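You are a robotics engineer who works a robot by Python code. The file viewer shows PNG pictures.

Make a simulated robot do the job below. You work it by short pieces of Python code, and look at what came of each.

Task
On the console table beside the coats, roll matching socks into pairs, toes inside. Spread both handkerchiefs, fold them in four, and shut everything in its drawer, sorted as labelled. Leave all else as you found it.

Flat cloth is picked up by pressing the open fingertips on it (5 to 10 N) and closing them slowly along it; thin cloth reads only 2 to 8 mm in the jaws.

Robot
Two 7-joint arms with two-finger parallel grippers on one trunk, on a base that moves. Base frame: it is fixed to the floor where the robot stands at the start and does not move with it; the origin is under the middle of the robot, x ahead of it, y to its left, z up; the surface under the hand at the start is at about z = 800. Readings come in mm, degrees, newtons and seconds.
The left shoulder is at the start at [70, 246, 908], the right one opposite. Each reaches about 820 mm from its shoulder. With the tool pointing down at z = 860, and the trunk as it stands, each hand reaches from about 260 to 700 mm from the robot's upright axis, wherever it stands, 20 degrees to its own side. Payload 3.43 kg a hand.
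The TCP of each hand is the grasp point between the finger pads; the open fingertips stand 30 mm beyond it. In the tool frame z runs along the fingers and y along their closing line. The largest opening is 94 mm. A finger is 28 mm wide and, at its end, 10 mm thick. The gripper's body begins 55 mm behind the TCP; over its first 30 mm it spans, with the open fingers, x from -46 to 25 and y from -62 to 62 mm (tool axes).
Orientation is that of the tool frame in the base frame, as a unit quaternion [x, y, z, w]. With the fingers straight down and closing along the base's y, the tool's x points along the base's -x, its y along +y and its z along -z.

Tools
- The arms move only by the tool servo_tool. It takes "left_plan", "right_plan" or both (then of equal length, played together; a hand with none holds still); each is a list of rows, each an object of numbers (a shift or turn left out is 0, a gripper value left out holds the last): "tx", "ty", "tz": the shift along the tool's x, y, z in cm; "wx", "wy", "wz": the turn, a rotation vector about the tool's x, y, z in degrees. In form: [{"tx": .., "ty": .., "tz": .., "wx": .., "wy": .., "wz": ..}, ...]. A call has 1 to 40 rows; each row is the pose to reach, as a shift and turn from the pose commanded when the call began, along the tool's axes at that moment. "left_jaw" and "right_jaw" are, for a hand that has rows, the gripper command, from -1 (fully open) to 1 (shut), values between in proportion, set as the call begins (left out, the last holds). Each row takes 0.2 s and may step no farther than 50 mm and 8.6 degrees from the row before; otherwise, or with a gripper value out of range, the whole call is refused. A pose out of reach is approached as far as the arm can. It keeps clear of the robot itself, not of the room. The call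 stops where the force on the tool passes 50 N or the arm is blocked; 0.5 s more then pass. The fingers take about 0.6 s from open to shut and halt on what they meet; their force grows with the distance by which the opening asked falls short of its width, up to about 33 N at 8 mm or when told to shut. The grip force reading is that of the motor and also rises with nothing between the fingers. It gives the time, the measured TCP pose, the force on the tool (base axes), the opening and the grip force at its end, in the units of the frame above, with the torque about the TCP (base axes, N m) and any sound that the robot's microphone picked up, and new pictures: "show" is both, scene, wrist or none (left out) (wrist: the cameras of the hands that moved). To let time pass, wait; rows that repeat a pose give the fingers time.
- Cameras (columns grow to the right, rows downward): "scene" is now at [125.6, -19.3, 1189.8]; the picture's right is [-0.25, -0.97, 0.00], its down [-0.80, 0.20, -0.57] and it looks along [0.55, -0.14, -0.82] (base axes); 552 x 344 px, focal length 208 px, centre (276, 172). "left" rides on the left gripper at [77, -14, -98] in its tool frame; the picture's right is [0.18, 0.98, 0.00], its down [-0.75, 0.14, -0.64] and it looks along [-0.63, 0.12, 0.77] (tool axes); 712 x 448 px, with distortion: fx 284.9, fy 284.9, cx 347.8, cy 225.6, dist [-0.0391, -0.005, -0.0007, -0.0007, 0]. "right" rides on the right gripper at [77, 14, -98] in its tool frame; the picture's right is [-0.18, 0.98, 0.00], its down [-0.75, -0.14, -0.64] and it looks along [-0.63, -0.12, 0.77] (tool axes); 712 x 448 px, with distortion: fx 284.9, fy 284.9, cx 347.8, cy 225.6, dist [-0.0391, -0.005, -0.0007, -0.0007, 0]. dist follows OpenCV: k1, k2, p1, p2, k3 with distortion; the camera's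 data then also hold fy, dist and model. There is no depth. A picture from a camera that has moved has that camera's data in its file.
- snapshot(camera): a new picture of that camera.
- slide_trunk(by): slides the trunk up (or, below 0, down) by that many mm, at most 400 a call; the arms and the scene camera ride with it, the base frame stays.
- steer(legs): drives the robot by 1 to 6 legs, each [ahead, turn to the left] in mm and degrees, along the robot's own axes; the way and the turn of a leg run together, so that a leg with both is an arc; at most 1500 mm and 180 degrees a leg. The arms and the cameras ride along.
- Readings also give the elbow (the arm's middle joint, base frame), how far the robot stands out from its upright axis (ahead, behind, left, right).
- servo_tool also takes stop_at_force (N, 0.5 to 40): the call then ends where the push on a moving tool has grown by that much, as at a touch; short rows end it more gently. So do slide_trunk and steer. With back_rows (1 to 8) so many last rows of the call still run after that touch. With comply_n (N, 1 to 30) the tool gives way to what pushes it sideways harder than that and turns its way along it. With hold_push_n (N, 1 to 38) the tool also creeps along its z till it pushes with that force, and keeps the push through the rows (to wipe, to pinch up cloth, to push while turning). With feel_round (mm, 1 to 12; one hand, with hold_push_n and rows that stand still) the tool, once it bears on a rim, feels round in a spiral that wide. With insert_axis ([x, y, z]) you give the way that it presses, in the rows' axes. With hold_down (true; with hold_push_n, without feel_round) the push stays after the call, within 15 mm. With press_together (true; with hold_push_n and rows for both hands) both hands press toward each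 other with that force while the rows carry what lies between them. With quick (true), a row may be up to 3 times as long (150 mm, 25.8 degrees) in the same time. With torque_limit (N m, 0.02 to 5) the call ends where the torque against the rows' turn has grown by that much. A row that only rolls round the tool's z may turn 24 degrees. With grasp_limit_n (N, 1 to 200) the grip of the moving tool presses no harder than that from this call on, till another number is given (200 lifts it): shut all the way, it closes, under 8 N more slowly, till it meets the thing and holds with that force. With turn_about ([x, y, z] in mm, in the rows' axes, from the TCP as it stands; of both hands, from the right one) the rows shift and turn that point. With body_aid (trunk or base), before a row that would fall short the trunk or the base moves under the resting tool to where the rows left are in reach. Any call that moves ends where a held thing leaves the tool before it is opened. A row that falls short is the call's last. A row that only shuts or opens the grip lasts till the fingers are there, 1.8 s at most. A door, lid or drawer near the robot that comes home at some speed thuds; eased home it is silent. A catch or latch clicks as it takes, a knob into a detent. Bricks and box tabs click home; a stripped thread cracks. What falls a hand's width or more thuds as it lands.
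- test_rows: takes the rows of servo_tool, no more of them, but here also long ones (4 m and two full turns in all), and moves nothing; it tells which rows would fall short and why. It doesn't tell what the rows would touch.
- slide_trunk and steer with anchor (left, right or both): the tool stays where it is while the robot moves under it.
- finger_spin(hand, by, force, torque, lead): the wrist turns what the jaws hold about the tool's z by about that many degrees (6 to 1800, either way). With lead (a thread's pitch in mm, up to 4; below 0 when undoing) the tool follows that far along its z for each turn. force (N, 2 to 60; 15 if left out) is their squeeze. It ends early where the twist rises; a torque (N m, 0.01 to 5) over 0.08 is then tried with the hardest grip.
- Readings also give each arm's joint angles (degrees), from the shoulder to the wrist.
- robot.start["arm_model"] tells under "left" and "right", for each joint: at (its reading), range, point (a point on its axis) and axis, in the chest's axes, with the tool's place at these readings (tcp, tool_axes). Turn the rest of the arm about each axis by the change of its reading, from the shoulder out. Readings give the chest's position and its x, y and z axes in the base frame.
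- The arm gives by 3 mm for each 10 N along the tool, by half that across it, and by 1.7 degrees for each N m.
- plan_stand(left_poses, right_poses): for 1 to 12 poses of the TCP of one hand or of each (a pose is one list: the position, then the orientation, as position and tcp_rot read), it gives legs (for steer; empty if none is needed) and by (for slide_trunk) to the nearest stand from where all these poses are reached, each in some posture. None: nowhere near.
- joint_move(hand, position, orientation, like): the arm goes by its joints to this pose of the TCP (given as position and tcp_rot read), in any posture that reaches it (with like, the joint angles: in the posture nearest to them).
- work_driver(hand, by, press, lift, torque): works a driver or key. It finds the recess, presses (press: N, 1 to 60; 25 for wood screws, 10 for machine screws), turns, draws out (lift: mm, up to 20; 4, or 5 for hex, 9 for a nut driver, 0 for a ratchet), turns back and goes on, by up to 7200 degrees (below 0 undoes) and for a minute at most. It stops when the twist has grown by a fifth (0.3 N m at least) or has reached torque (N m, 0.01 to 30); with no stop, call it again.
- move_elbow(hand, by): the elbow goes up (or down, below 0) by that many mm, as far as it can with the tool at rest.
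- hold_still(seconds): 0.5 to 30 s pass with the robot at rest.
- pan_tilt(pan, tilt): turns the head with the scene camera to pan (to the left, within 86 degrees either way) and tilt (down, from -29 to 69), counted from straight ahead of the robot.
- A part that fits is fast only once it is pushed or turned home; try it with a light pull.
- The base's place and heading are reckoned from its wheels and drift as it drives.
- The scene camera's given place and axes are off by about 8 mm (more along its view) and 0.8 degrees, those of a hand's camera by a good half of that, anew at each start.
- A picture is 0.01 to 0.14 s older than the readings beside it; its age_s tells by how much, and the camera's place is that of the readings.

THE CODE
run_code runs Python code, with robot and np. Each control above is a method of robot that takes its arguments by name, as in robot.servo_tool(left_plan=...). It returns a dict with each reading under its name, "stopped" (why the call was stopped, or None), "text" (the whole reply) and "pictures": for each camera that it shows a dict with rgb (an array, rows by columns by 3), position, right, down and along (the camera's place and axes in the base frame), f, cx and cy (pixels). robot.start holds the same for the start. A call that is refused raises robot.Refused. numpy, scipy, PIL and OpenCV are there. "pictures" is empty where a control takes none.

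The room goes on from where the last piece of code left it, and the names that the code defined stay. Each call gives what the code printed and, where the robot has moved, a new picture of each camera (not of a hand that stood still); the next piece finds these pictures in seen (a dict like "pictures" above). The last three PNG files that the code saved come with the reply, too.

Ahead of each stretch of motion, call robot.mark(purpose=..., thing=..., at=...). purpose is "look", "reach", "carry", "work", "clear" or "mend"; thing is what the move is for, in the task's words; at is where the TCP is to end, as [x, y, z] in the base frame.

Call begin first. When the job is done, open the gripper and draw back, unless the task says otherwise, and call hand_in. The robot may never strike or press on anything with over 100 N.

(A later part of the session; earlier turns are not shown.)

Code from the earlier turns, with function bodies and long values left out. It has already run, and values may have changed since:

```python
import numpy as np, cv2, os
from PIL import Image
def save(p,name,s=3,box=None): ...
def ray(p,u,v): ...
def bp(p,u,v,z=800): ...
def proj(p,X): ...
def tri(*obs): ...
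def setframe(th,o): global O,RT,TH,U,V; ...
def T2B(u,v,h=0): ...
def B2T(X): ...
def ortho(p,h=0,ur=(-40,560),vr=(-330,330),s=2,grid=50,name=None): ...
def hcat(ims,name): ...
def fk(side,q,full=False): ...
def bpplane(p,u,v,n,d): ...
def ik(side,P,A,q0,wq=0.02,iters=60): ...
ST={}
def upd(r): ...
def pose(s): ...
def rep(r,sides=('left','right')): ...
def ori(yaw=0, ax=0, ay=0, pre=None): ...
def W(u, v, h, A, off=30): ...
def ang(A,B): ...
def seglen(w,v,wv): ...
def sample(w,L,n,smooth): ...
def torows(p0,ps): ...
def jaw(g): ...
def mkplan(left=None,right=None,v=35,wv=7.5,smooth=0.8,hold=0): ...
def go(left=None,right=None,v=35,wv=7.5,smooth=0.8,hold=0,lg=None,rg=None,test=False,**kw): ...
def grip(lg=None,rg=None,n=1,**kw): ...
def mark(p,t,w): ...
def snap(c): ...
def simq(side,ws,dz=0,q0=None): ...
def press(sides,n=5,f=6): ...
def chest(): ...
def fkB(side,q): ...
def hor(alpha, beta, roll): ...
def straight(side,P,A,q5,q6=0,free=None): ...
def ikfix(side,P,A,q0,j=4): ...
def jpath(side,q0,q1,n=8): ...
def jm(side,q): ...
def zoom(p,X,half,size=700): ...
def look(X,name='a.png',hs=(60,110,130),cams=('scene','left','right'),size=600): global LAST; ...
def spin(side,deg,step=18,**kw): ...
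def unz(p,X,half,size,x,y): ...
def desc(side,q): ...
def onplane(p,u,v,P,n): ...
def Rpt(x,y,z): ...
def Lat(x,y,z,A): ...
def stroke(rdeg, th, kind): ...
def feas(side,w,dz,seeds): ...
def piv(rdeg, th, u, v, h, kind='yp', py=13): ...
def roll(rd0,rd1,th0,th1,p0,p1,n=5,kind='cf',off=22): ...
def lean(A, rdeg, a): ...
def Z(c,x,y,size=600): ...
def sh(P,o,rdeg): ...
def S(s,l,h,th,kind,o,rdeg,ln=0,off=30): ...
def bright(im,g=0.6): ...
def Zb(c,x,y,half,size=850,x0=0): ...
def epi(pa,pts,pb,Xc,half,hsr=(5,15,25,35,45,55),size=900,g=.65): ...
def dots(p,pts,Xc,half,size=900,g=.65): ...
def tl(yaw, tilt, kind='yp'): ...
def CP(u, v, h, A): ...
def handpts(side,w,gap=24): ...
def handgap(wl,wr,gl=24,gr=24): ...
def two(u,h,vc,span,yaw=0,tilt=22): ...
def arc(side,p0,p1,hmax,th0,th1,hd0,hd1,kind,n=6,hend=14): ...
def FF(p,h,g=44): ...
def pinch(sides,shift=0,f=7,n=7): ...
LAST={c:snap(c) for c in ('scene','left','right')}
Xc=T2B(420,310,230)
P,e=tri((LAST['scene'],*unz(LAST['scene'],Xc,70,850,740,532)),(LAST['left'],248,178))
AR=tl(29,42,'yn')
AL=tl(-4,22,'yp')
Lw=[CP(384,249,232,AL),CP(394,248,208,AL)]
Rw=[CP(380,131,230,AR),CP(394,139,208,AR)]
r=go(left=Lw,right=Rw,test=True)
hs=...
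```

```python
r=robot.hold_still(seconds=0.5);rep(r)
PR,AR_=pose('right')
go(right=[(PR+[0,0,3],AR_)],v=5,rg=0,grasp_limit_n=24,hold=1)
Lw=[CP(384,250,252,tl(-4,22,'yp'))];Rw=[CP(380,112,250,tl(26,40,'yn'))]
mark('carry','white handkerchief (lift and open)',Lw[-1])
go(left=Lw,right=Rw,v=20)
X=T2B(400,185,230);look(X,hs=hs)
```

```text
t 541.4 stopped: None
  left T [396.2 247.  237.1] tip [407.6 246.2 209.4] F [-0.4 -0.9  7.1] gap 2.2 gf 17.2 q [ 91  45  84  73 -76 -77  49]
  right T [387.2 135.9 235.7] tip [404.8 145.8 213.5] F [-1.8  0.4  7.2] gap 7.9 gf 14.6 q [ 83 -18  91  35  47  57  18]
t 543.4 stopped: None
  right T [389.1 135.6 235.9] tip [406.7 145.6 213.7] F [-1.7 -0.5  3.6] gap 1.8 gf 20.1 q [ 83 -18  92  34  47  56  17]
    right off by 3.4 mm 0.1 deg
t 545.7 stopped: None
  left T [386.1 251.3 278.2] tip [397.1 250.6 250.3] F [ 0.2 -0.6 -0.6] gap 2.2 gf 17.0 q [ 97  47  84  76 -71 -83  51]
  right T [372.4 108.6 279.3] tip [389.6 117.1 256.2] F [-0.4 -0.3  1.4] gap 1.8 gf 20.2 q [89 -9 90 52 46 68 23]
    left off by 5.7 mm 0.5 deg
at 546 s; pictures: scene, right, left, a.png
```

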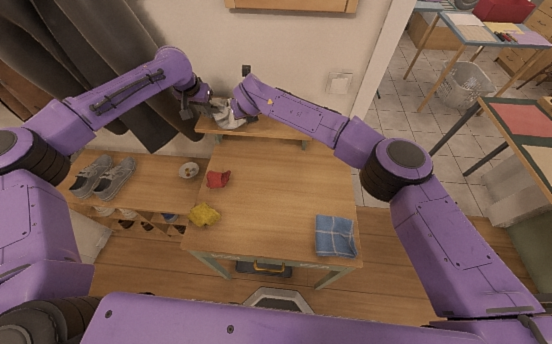

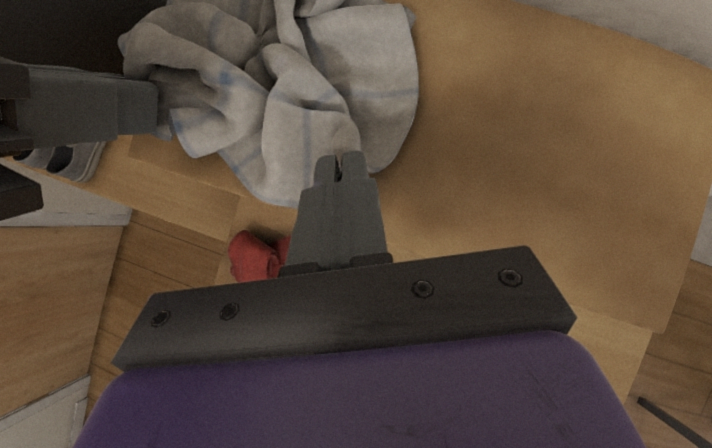

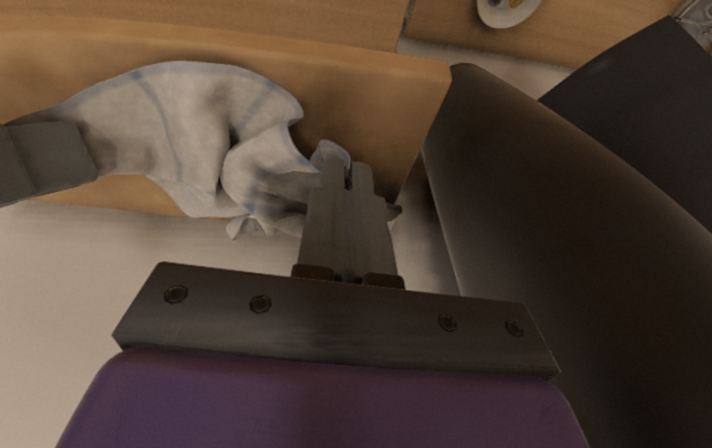

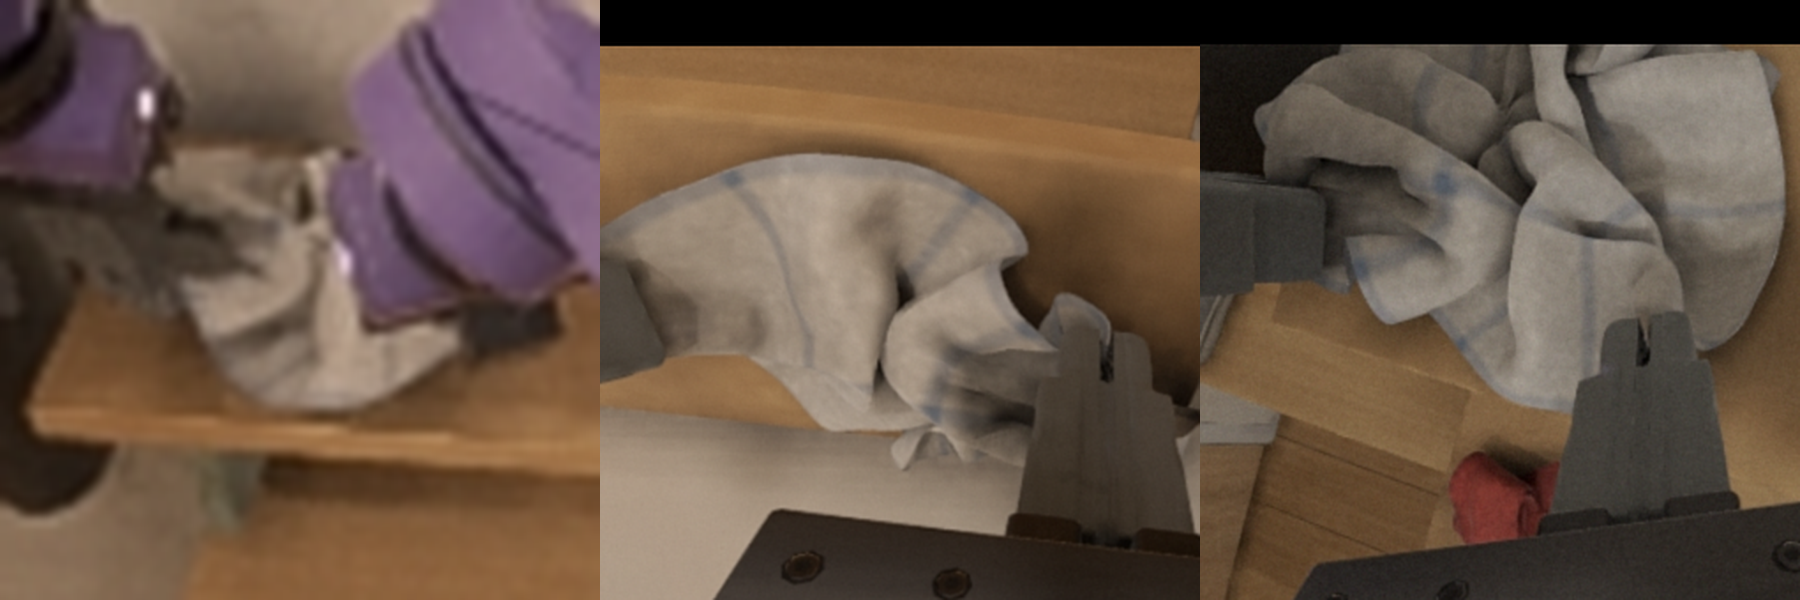

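```python
import inspect
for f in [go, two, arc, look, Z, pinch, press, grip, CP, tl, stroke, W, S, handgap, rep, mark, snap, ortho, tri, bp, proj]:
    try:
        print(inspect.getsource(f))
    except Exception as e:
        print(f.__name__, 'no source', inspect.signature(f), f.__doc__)
rep()
```

```text
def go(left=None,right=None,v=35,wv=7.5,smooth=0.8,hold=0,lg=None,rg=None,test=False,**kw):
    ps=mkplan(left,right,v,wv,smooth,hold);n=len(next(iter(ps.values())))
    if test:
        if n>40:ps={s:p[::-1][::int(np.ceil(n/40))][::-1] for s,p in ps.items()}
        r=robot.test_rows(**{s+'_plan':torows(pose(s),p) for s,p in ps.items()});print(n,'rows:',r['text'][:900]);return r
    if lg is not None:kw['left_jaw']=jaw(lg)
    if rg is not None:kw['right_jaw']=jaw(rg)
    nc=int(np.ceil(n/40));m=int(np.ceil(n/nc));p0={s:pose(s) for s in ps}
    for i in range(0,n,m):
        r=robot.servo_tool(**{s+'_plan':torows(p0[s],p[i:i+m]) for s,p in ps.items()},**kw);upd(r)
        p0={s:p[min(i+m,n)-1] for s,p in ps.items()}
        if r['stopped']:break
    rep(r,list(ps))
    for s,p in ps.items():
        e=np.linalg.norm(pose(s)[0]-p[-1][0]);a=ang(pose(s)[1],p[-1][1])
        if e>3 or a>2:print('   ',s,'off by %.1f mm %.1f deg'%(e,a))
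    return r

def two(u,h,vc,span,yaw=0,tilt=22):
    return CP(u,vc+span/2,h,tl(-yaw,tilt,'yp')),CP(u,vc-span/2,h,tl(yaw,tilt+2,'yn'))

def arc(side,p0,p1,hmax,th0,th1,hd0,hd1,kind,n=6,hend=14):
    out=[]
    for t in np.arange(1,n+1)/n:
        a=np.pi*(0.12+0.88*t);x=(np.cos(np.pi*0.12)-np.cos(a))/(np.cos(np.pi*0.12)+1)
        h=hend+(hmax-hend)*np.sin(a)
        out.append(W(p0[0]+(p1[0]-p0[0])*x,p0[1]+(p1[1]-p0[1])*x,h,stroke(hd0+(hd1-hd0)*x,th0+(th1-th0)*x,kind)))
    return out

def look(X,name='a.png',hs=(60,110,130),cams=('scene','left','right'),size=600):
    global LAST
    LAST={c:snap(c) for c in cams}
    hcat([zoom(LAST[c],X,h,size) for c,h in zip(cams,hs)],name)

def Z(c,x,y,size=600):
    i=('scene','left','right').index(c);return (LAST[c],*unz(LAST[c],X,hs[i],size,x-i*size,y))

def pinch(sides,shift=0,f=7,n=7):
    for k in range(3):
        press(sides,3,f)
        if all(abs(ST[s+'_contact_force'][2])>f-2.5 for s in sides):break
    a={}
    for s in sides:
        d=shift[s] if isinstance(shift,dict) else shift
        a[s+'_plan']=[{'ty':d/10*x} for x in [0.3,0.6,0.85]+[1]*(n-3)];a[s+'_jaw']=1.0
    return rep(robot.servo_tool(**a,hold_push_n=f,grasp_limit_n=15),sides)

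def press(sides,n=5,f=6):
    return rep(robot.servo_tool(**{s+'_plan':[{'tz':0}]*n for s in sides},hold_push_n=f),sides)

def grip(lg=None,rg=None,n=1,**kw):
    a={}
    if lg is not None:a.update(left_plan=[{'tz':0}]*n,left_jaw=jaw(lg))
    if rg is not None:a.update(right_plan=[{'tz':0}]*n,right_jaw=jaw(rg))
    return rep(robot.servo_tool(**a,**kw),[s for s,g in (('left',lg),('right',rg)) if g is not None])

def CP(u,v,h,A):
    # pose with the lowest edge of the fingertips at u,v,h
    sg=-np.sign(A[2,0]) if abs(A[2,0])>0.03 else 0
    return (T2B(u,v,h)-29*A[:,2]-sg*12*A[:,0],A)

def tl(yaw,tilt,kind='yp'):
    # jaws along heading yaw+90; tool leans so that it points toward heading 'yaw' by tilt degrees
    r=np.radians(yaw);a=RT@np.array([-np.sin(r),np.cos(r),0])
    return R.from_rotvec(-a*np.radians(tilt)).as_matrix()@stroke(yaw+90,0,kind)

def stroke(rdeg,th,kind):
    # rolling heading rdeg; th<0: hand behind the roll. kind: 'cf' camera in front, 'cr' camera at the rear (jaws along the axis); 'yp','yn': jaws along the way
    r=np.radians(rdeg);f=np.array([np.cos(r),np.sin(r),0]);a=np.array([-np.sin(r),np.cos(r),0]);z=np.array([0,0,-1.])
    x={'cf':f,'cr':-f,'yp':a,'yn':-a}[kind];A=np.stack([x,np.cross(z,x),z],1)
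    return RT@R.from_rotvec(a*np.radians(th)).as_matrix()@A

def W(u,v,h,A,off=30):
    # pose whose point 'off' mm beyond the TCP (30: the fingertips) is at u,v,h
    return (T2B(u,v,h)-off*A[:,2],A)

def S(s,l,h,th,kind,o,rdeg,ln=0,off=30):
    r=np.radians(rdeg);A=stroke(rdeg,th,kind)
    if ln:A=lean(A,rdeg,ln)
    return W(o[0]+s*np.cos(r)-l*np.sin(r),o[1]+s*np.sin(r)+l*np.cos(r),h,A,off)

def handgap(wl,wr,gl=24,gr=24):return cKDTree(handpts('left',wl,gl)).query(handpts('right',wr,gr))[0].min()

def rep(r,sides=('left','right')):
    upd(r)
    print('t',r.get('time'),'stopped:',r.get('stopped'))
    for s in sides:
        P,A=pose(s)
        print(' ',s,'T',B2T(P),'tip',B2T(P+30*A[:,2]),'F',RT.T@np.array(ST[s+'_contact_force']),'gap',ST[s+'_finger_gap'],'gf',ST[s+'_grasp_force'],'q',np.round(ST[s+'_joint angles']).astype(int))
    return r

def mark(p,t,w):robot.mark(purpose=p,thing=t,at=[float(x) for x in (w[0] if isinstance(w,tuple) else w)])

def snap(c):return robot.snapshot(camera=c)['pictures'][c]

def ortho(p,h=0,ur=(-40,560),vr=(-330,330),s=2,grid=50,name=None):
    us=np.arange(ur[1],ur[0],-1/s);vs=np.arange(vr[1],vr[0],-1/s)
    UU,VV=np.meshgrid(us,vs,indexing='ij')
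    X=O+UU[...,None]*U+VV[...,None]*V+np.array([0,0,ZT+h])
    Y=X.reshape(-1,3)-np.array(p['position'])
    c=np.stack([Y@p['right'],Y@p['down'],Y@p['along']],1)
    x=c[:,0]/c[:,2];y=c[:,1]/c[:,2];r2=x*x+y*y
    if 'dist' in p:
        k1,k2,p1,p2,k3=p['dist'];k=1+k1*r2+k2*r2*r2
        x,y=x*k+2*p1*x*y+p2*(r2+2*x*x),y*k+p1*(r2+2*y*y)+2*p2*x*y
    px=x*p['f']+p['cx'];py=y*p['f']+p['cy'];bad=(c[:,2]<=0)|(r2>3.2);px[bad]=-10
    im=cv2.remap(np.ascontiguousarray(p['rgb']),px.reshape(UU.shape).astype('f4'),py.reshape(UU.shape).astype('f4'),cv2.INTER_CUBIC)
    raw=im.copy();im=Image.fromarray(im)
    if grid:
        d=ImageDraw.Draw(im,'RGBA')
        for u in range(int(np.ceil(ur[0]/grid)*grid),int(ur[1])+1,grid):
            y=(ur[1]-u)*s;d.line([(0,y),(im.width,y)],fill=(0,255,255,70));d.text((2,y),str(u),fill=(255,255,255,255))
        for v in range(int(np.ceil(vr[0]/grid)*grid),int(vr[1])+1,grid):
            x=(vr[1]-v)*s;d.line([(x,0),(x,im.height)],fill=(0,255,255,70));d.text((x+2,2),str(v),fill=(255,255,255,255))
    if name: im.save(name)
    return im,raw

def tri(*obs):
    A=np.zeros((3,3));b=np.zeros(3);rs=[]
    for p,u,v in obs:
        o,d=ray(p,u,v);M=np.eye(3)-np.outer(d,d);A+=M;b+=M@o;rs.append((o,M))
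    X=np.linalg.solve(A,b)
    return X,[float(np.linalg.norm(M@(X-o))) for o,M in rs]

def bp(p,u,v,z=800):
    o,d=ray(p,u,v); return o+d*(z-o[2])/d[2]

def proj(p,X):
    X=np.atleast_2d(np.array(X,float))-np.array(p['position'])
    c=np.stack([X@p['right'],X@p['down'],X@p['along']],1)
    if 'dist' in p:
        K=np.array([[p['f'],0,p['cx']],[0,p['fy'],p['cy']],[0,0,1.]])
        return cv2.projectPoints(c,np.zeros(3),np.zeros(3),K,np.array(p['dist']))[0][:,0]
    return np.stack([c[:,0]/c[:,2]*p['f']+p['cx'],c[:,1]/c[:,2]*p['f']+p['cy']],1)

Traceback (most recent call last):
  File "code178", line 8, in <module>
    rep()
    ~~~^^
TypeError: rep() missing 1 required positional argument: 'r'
at 546 s; pictures: none, as the robot has not moved
```

```python
LAST={c:snap(c) for c in ('scene','left','right')}
Image.fromarray(LAST['scene']['rgb']).resize((1656,1032),Image.BICUBIC).save('a.png')
hcat([Image.fromarray(LAST['left']['rgb']),Image.fromarray(LAST['right']['rgb'])],'b.png')
for s in ('left','right'):
    P,A=pose(s);print(s,B2T(P+30*A[:,2]),ST[s+'_finger_gap'],ST[s+'_joint angles'])
```

```text
left [397.1 250.6 250.3] 2.2 [96.7, 47.1, 83.5, 76.1, -70.9, -83.4, 51.0]
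right [389.6 117.1 256.2] 1.8 [89.2, -8.6, 89.8, 51.8, 45.9, 67.5, 22.9]
at 546 s; pictures: a.png, b.png
```

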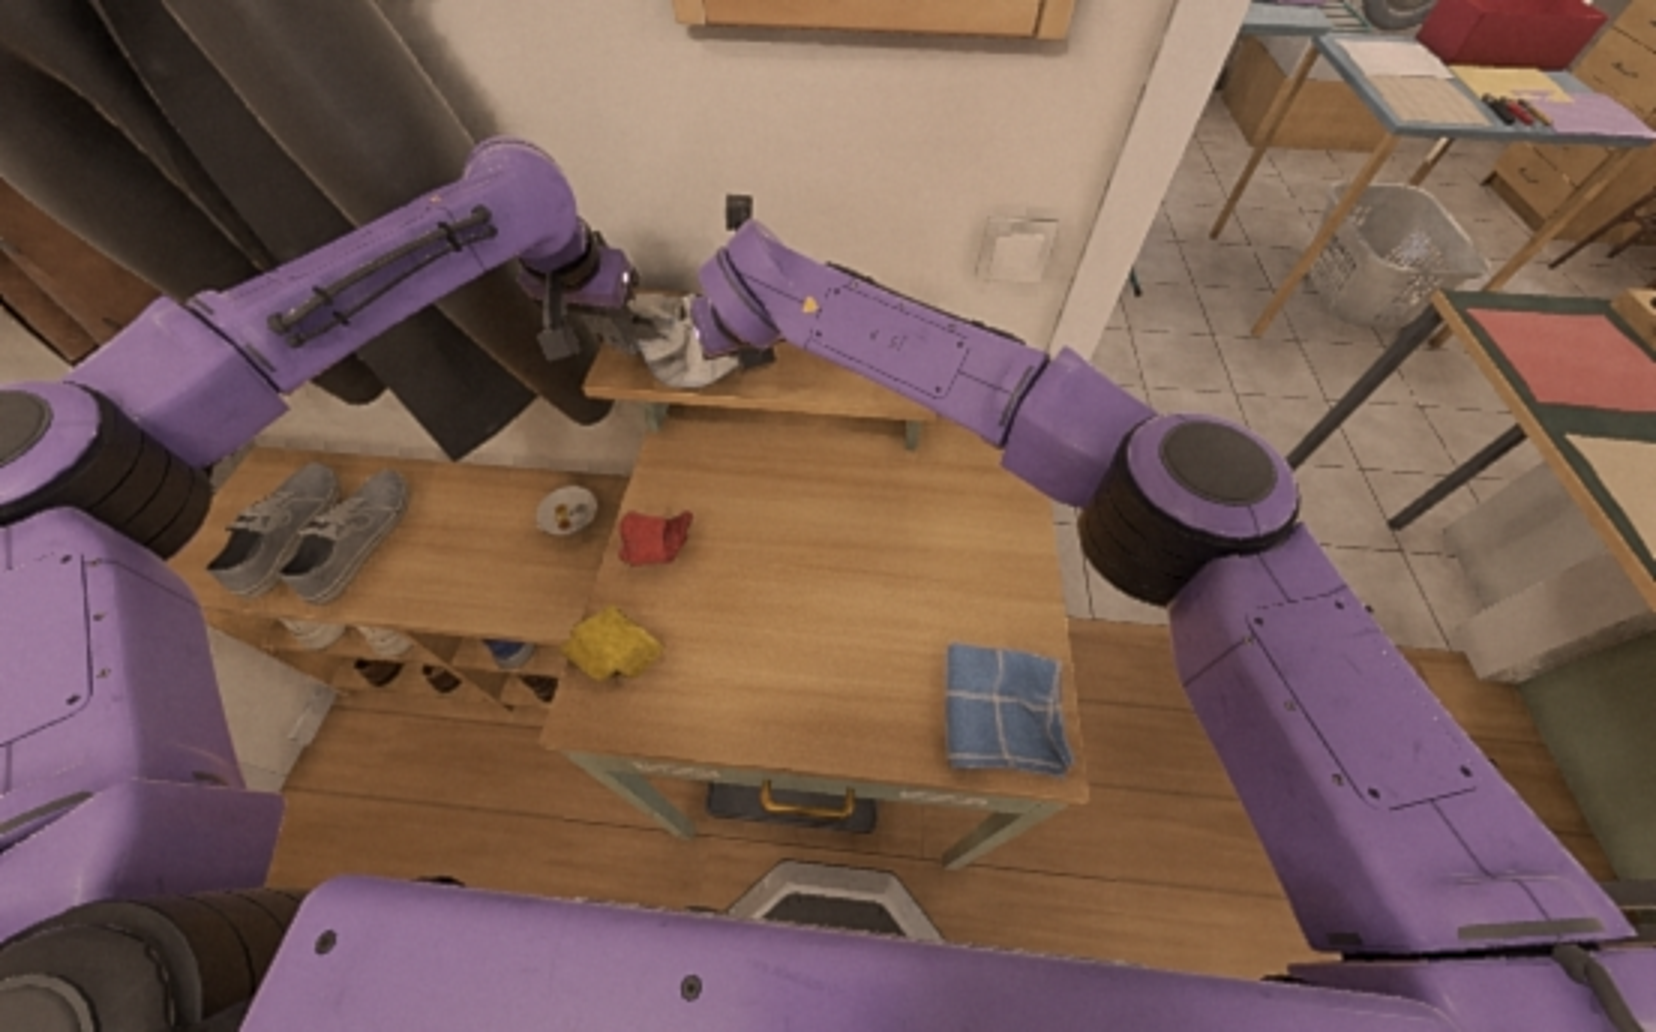

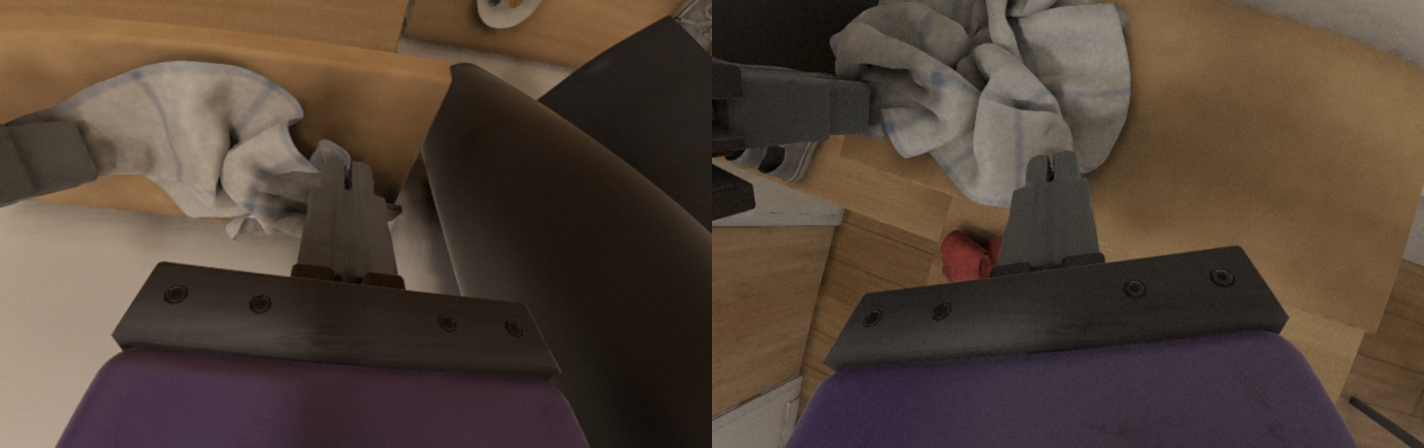

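```python
L=[CP(365,240,310,tl(-3,22,'yp')),CP(335,215,385,tl(0,22,'yp')),CP(312,185,440,tl(0,22,'yp'))]
Rr=[CP(362,85,312,tl(16,34,'yn')),CP(335,40,385,tl(6,28,'yn')),CP(312,-10,440,tl(0,24,'yn'))]
simq('left',L);simq('right',Rr)
go(L,Rr,test=True)
print([handgap(a,b,3,3) for a,b in zip(L,Rr)])
```

```text
left [103  49  84  82 -66 -92  58] err 0 0 elbow [ -0.6 399.8 479.5] wrist [294.2 243.7 517.6]
left [ 113   48   85   86  -57 -103   70] err 0 0 elbow [ -7.4 396.  513.1] wrist [264.1 215.  592.5]
left [ 119   45   85   86  -49 -110   77] err 0 0 elbow [ -8.4 383.  541.3] wrist [241.1 185.  647.6]
right [98 -8 90 54 48 83 25] err 0 0 elbow [  69.  -225.2  474.1] wrist [253.9  54.  500.3]
right [108  -3  90  57  52 100  24] err 0 0 elbow [  61.4 -245.3  523.4] wrist [243.3  30.4 584. ]
right [115   3  90  61  56 111  22] err 0 0 elbow [  51.  -277.9  558.1] wrist [233.9 -10.  645. ]
9 rows: every row is in reach
[np.float64(39.64172324902812), np.float64(52.120889426476964), np.float64(71.00499484612027)]
at 546 s; pictures: scene
```

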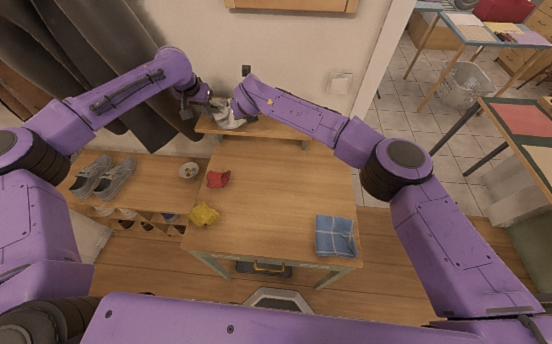

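```python
mark('work','white handkerchief: lift and spread',L[-1])
go(L,Rr,v=28)
X=T2B(330,90,330)
look(X,hs=(70,220,220))
```

```text
t 548.3 stopped: None
  left T [311.7 184.  471.5] tip [323.  184.  443.7] F [ 0.3 -0.2 -0.5] gap 2.2 gf 16.7 q [ 119   45   86   86  -50 -111   77]
  right T [309.6  -9.6 471.8] tip [321.8  -9.6 444.4] F [0.6 0.5 0. ] gap 1.8 gf 19.8 q [116   3  90  62  56 110  23]
at 551 s; pictures: scene, right, left, a.png
```

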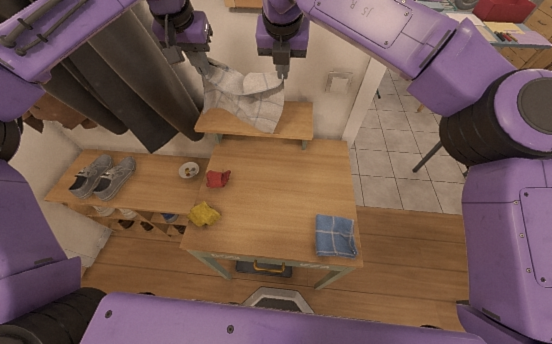

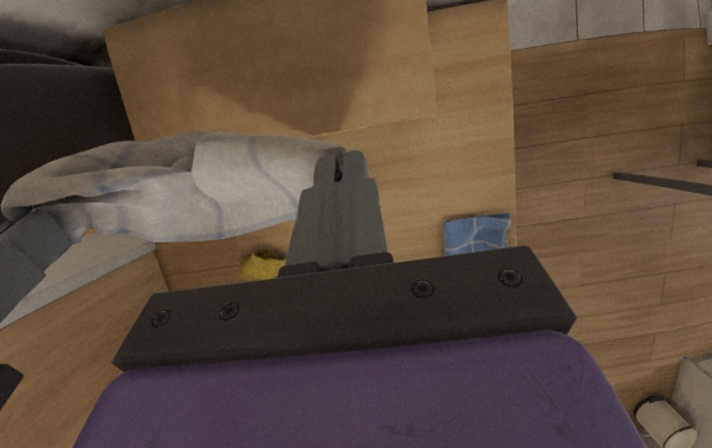

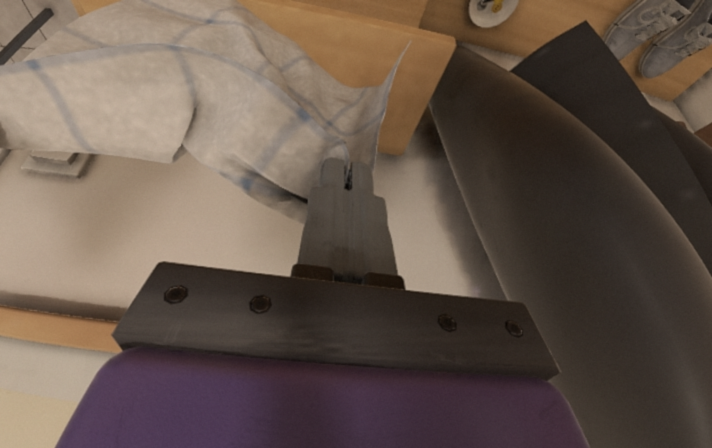

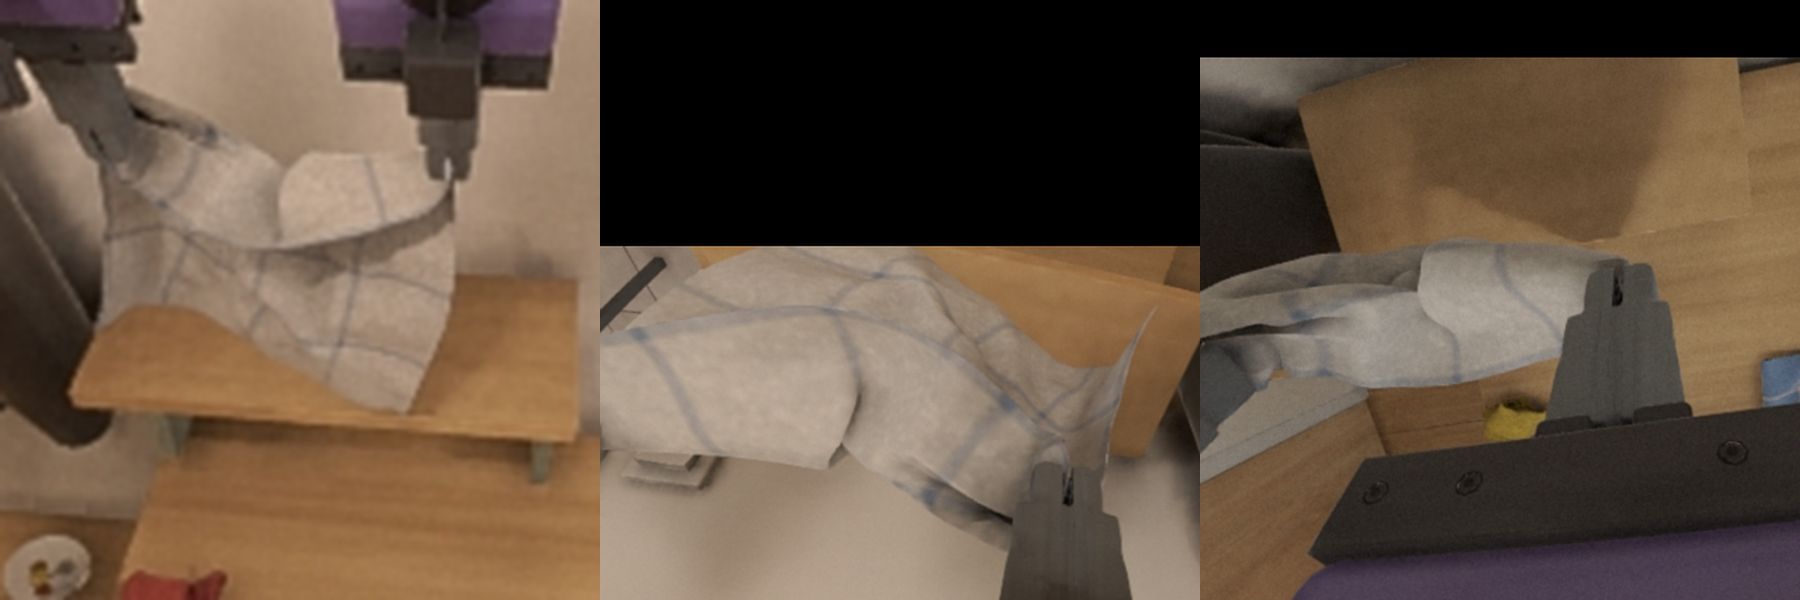

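```python
ims=[snap('scene')['rgb'].astype(float) for i in range(6)]
m=np.mean(ims,0).astype('uint8')
Image.fromarray(m).crop((170,20,310,145)).resize((1260,1125),Image.LANCZOS).save('a.png')
l=np.mean([snap('left')['rgb'].astype(float) for i in range(4)],0);r_=np.mean([snap('right')['rgb'].astype(float) for i in range(4)],0)
g=lambda x:(255*(x/255*1.3).clip(0,1)**0.9).astype('uint8')
Image.fromarray(g(l)).crop((0,0,450,260)).resize((1350,780),Image.LANCZOS).save('b.png')
Image.fromarray(g(r_)).crop((0,90,400,290)).resize((1600,800),Image.LANCZOS).save('c.png')
```

```text
at 551 s; pictures: a.png, b.png, c.png
```

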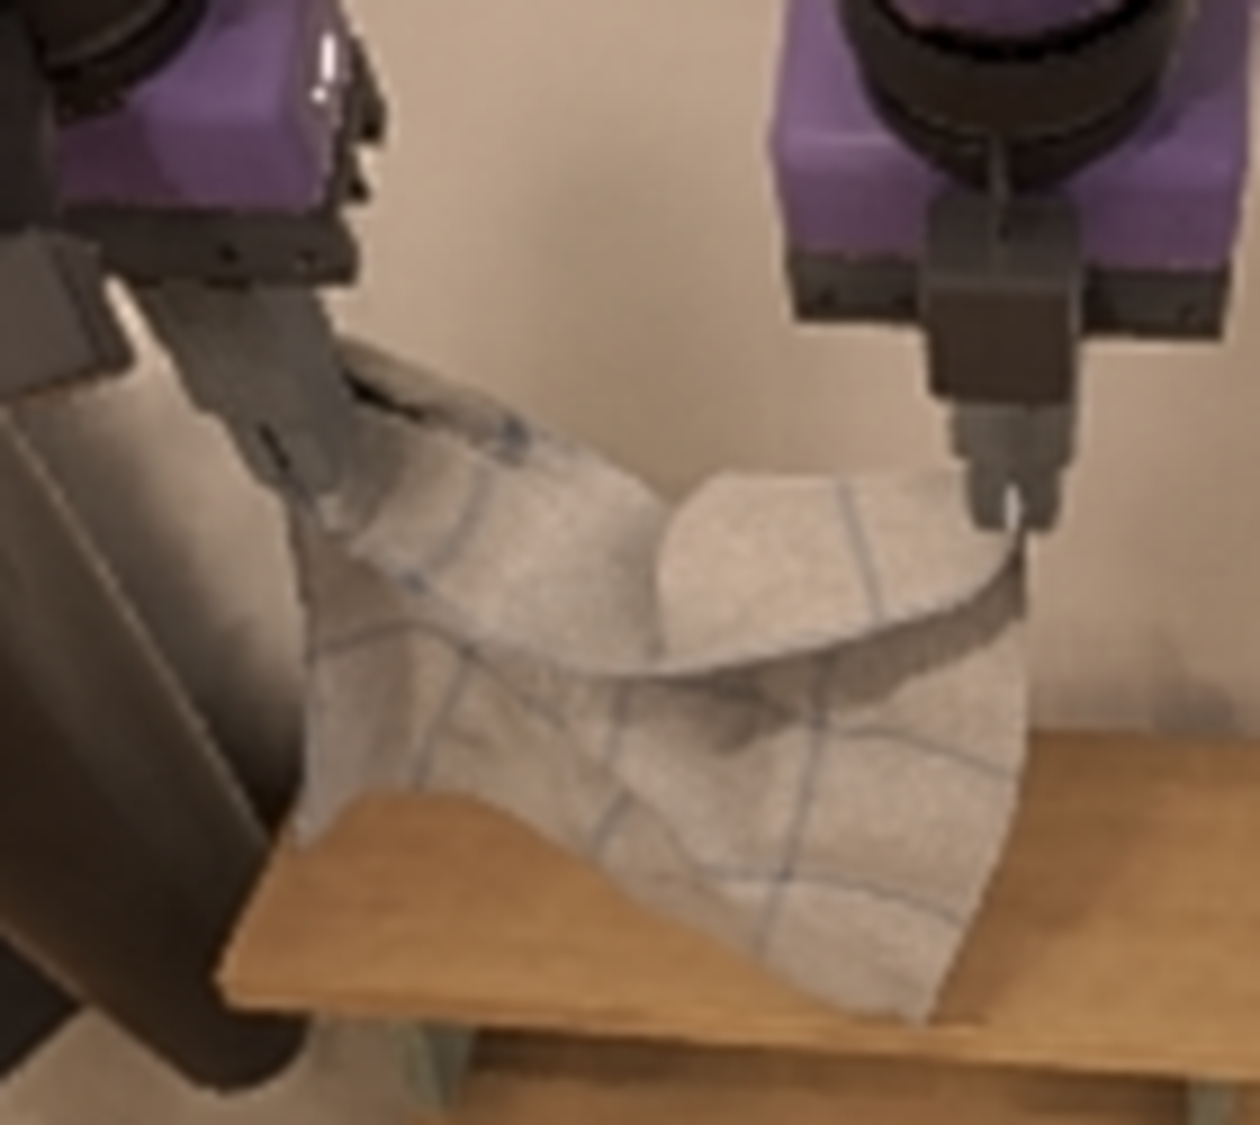

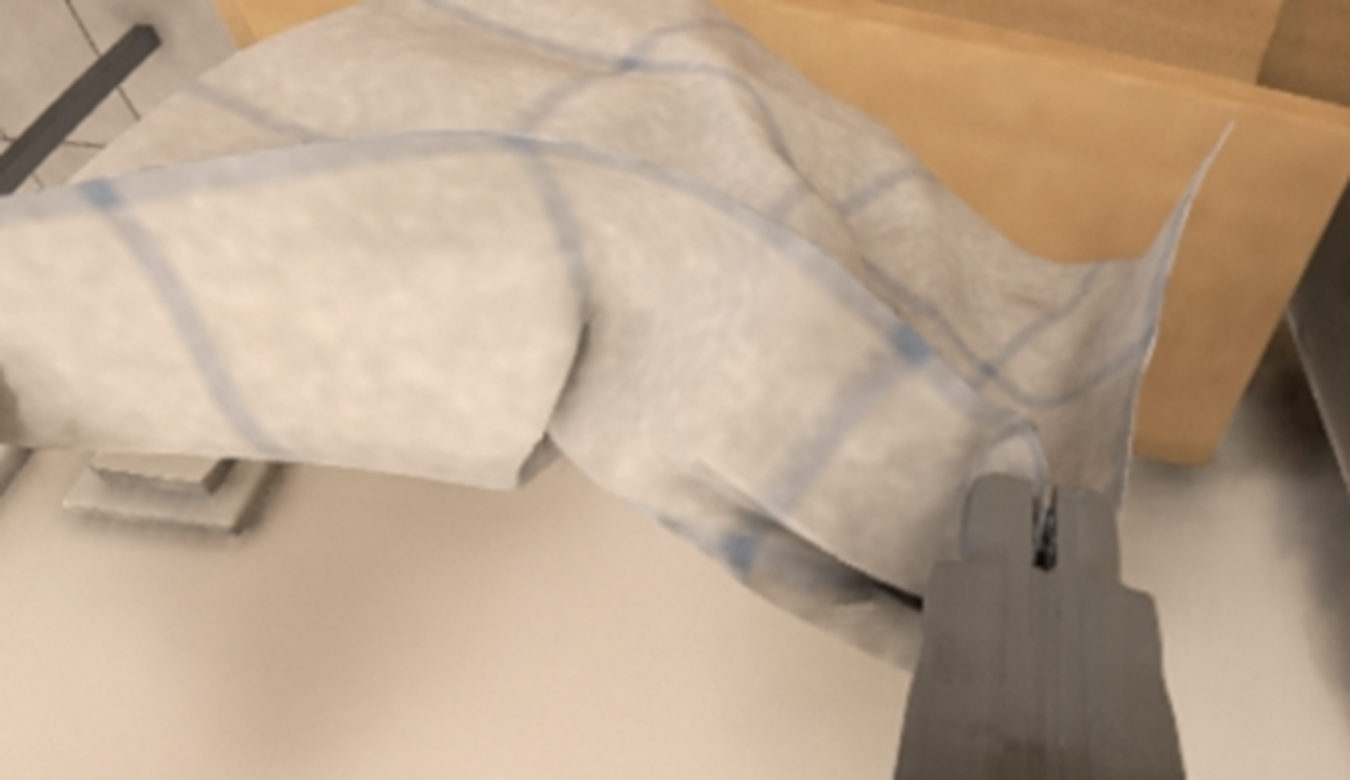

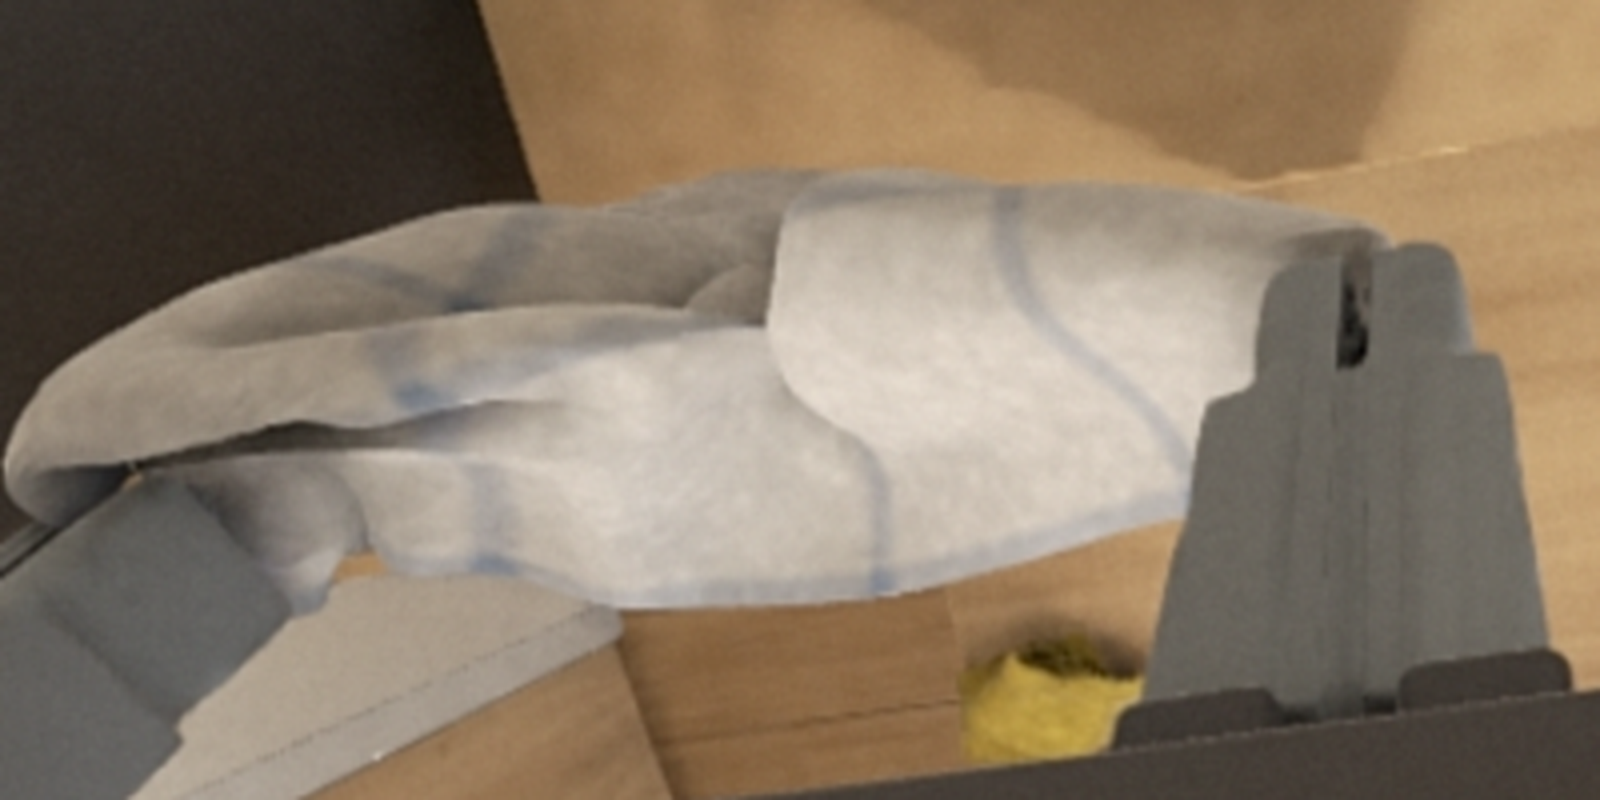

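```python
pl,pr,ps=LAST['left'],LAST['right'],LAST['scene']
sc=lambda x,y:(ps,170+x/9,20+y/9)
lc=lambda x,y:(pl,x/3,y/3)
rc=lambda x,y:(pr,x/4,90+y/4)
pts=[]
for n,obs in dict(h3=[lc(100,193),rc(1190,492)],h2=[lc(525,140),rc(880,580)],h1=[lc(912,347),rc(490,565)],x=[lc(740,552),rc(412,397)],bl=[lc(1232,122),sc(300,845)],x2=[lc(988,370),sc(470,650)],x3=[lc(630,63),sc(785,880)]).items():
    Xp,e=tri(*obs);print(n,B2T(Xp),np.round(e,1));pts.append(Xp)
print(np.linalg.norm(pts[0]-pts[1]),np.linalg.norm(pts[1]-pts[2]))
tl_=pose('left')[0]+26*pose('left')[1][:,2];tr_=pose('right')[0]+26*pose('right')[1][:,2]
print(np.linalg.norm(pts[0]-tr_),np.linalg.norm(pts[2]-tl_))
```

```text
h3 [304.5  27.7 416.1] [2.3 2.3]
h2 [294.9  93.7 401.3] [1.7 1.7]
h1 [311.9 158.  414.6] [1.8 1.8]
x [342.5 131.  442.4] [2.3 2.3]
bl [316.  222.8 307.5] [0.8 0.8]
x2 [373.3 171.8 345.7] [1.9 1.9]
x3 [338.9  66.4 289.5] [3.2 3.2]
68.34709370762312 67.76564301335476
51.565990148007515 42.975298370856514
at 551 s; pictures: none, as the robot has not moved
```

```python
a=two(265,435,60,214);b=two(235,410,30,228)
simq('left',[a[0],b[0]]);simq('right',[a[1],b[1]])
mark('work','white handkerchief: spread',b[0])
go([a[0],b[0]],[a[1],b[1]],v=28)
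X=T2B(260,30,320)
look(X,hs=(85,220,220))
```

```text
left [ 122   49   85   98  -47 -112   85] err 0 0 elbow [-25.5 399.6 540.6] wrist [194.1 167.  642.5]
left [ 122   51   84  107  -49 -109   91] err 0 0 elbow [-30.2 405.8 537.1] wrist [164.1 144.  617.5]
right [117  15  91  82  56 112  29] err 0 0 elbow [  44.  -340.6  561.4] wrist [186.9 -47.  639.9]
right [115  25  92  97  55 112  34] err 0 0 elbow [  35.6 -390.1  548.7] wrist [156.9 -84.  614.9]
t 552.6 stopped: None
  left T [235.9 144.8 440.9] tip [247.  144.9 413. ] F [-0.2 -0.4  0.9] gap 2.2 gf 17.1 q [ 122   50   84  107  -48 -109   92]
  right T [234.3 -83.5 441.2] tip [246.6 -83.5 413.8] F [ 0.  -0.3  0.6] gap 1.8 gf 20.4 q [115  25  91  97  55 112  35]
at 554 s; pictures: scene, right, left, a.png
```

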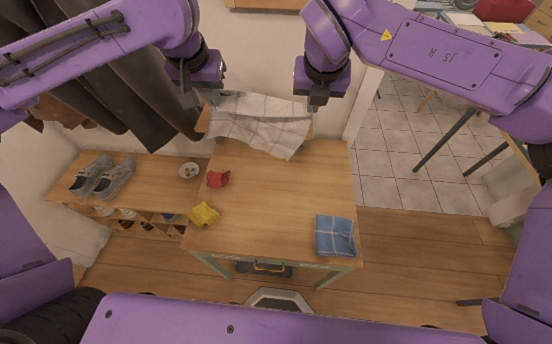

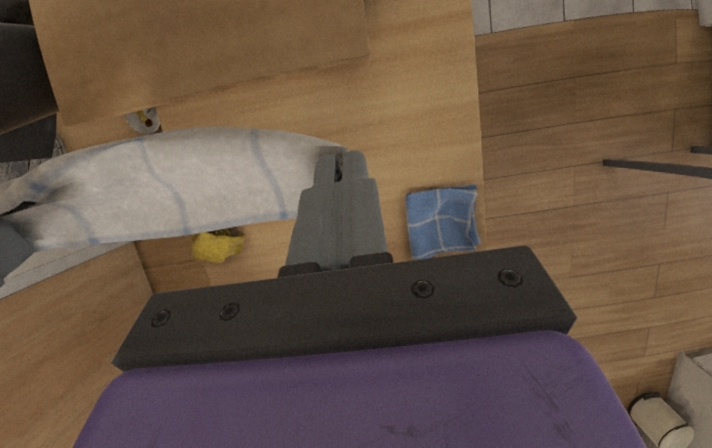

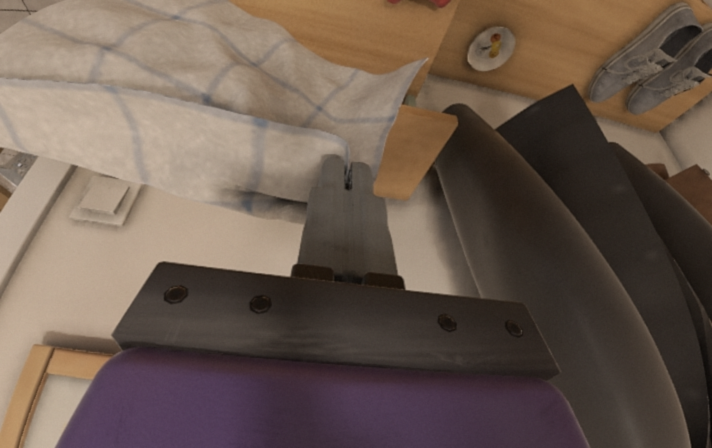

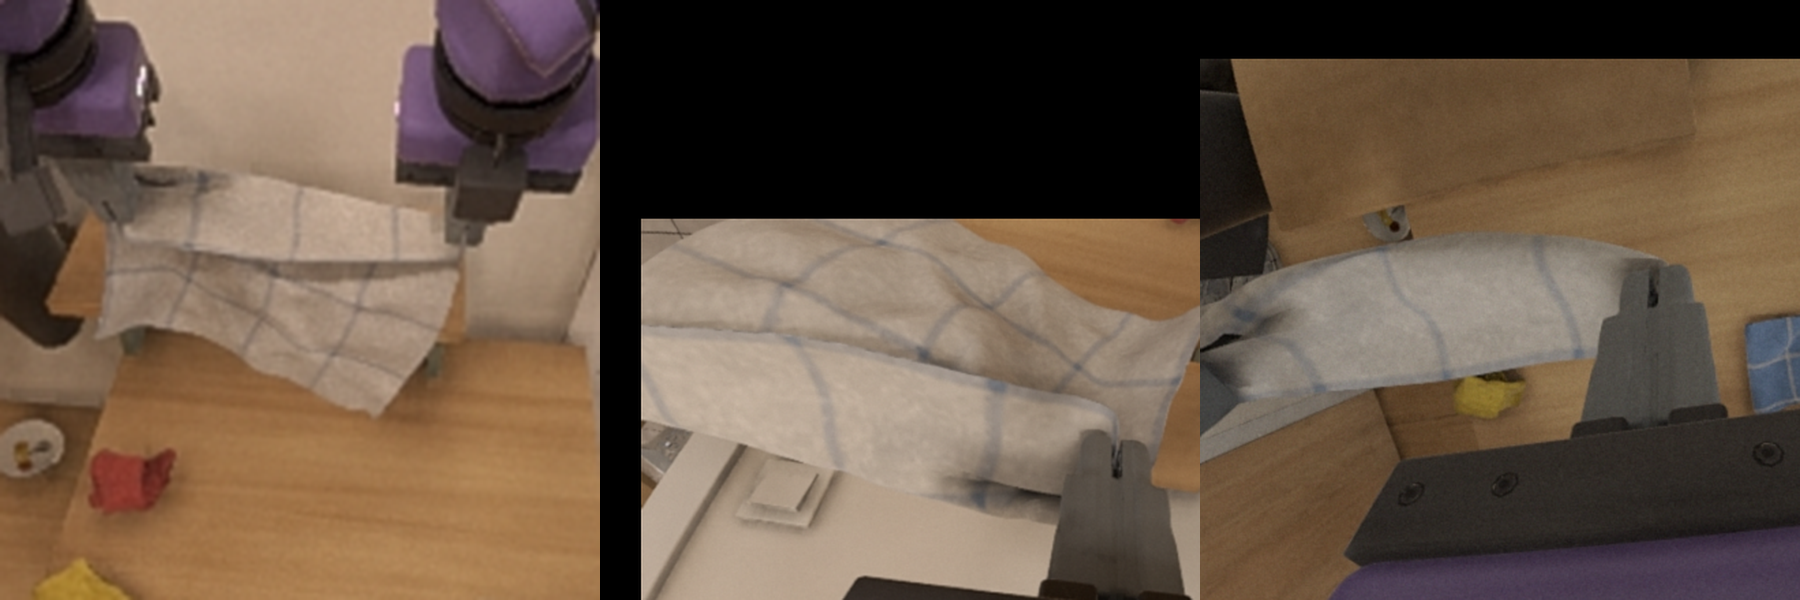

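```python
def avg(c,n=6):return np.mean([snap(c)['rgb'].astype(float) for i in range(n)],0)
g=lambda x,k=1.3:(255*(x/255*k).clip(0,1)**0.9).astype('uint8')
s_,l,r_=avg('scene'),avg('left'),avg('right')
Image.fromarray(g(s_,1.2)).crop((180,70,320,170)).resize((1400,1000),Image.LANCZOS).save('a.png')
Image.fromarray(g(l)).crop((200,40,470,250)).resize((1350,1050),Image.LANCZOS).save('b.png')
Image.fromarray(g(r_,1.6)).crop((0,130,180,290)).resize((1080,960),Image.LANCZOS).save('c.png')
```

```text
at 554 s; pictures: a.png, b.png, c.png
```

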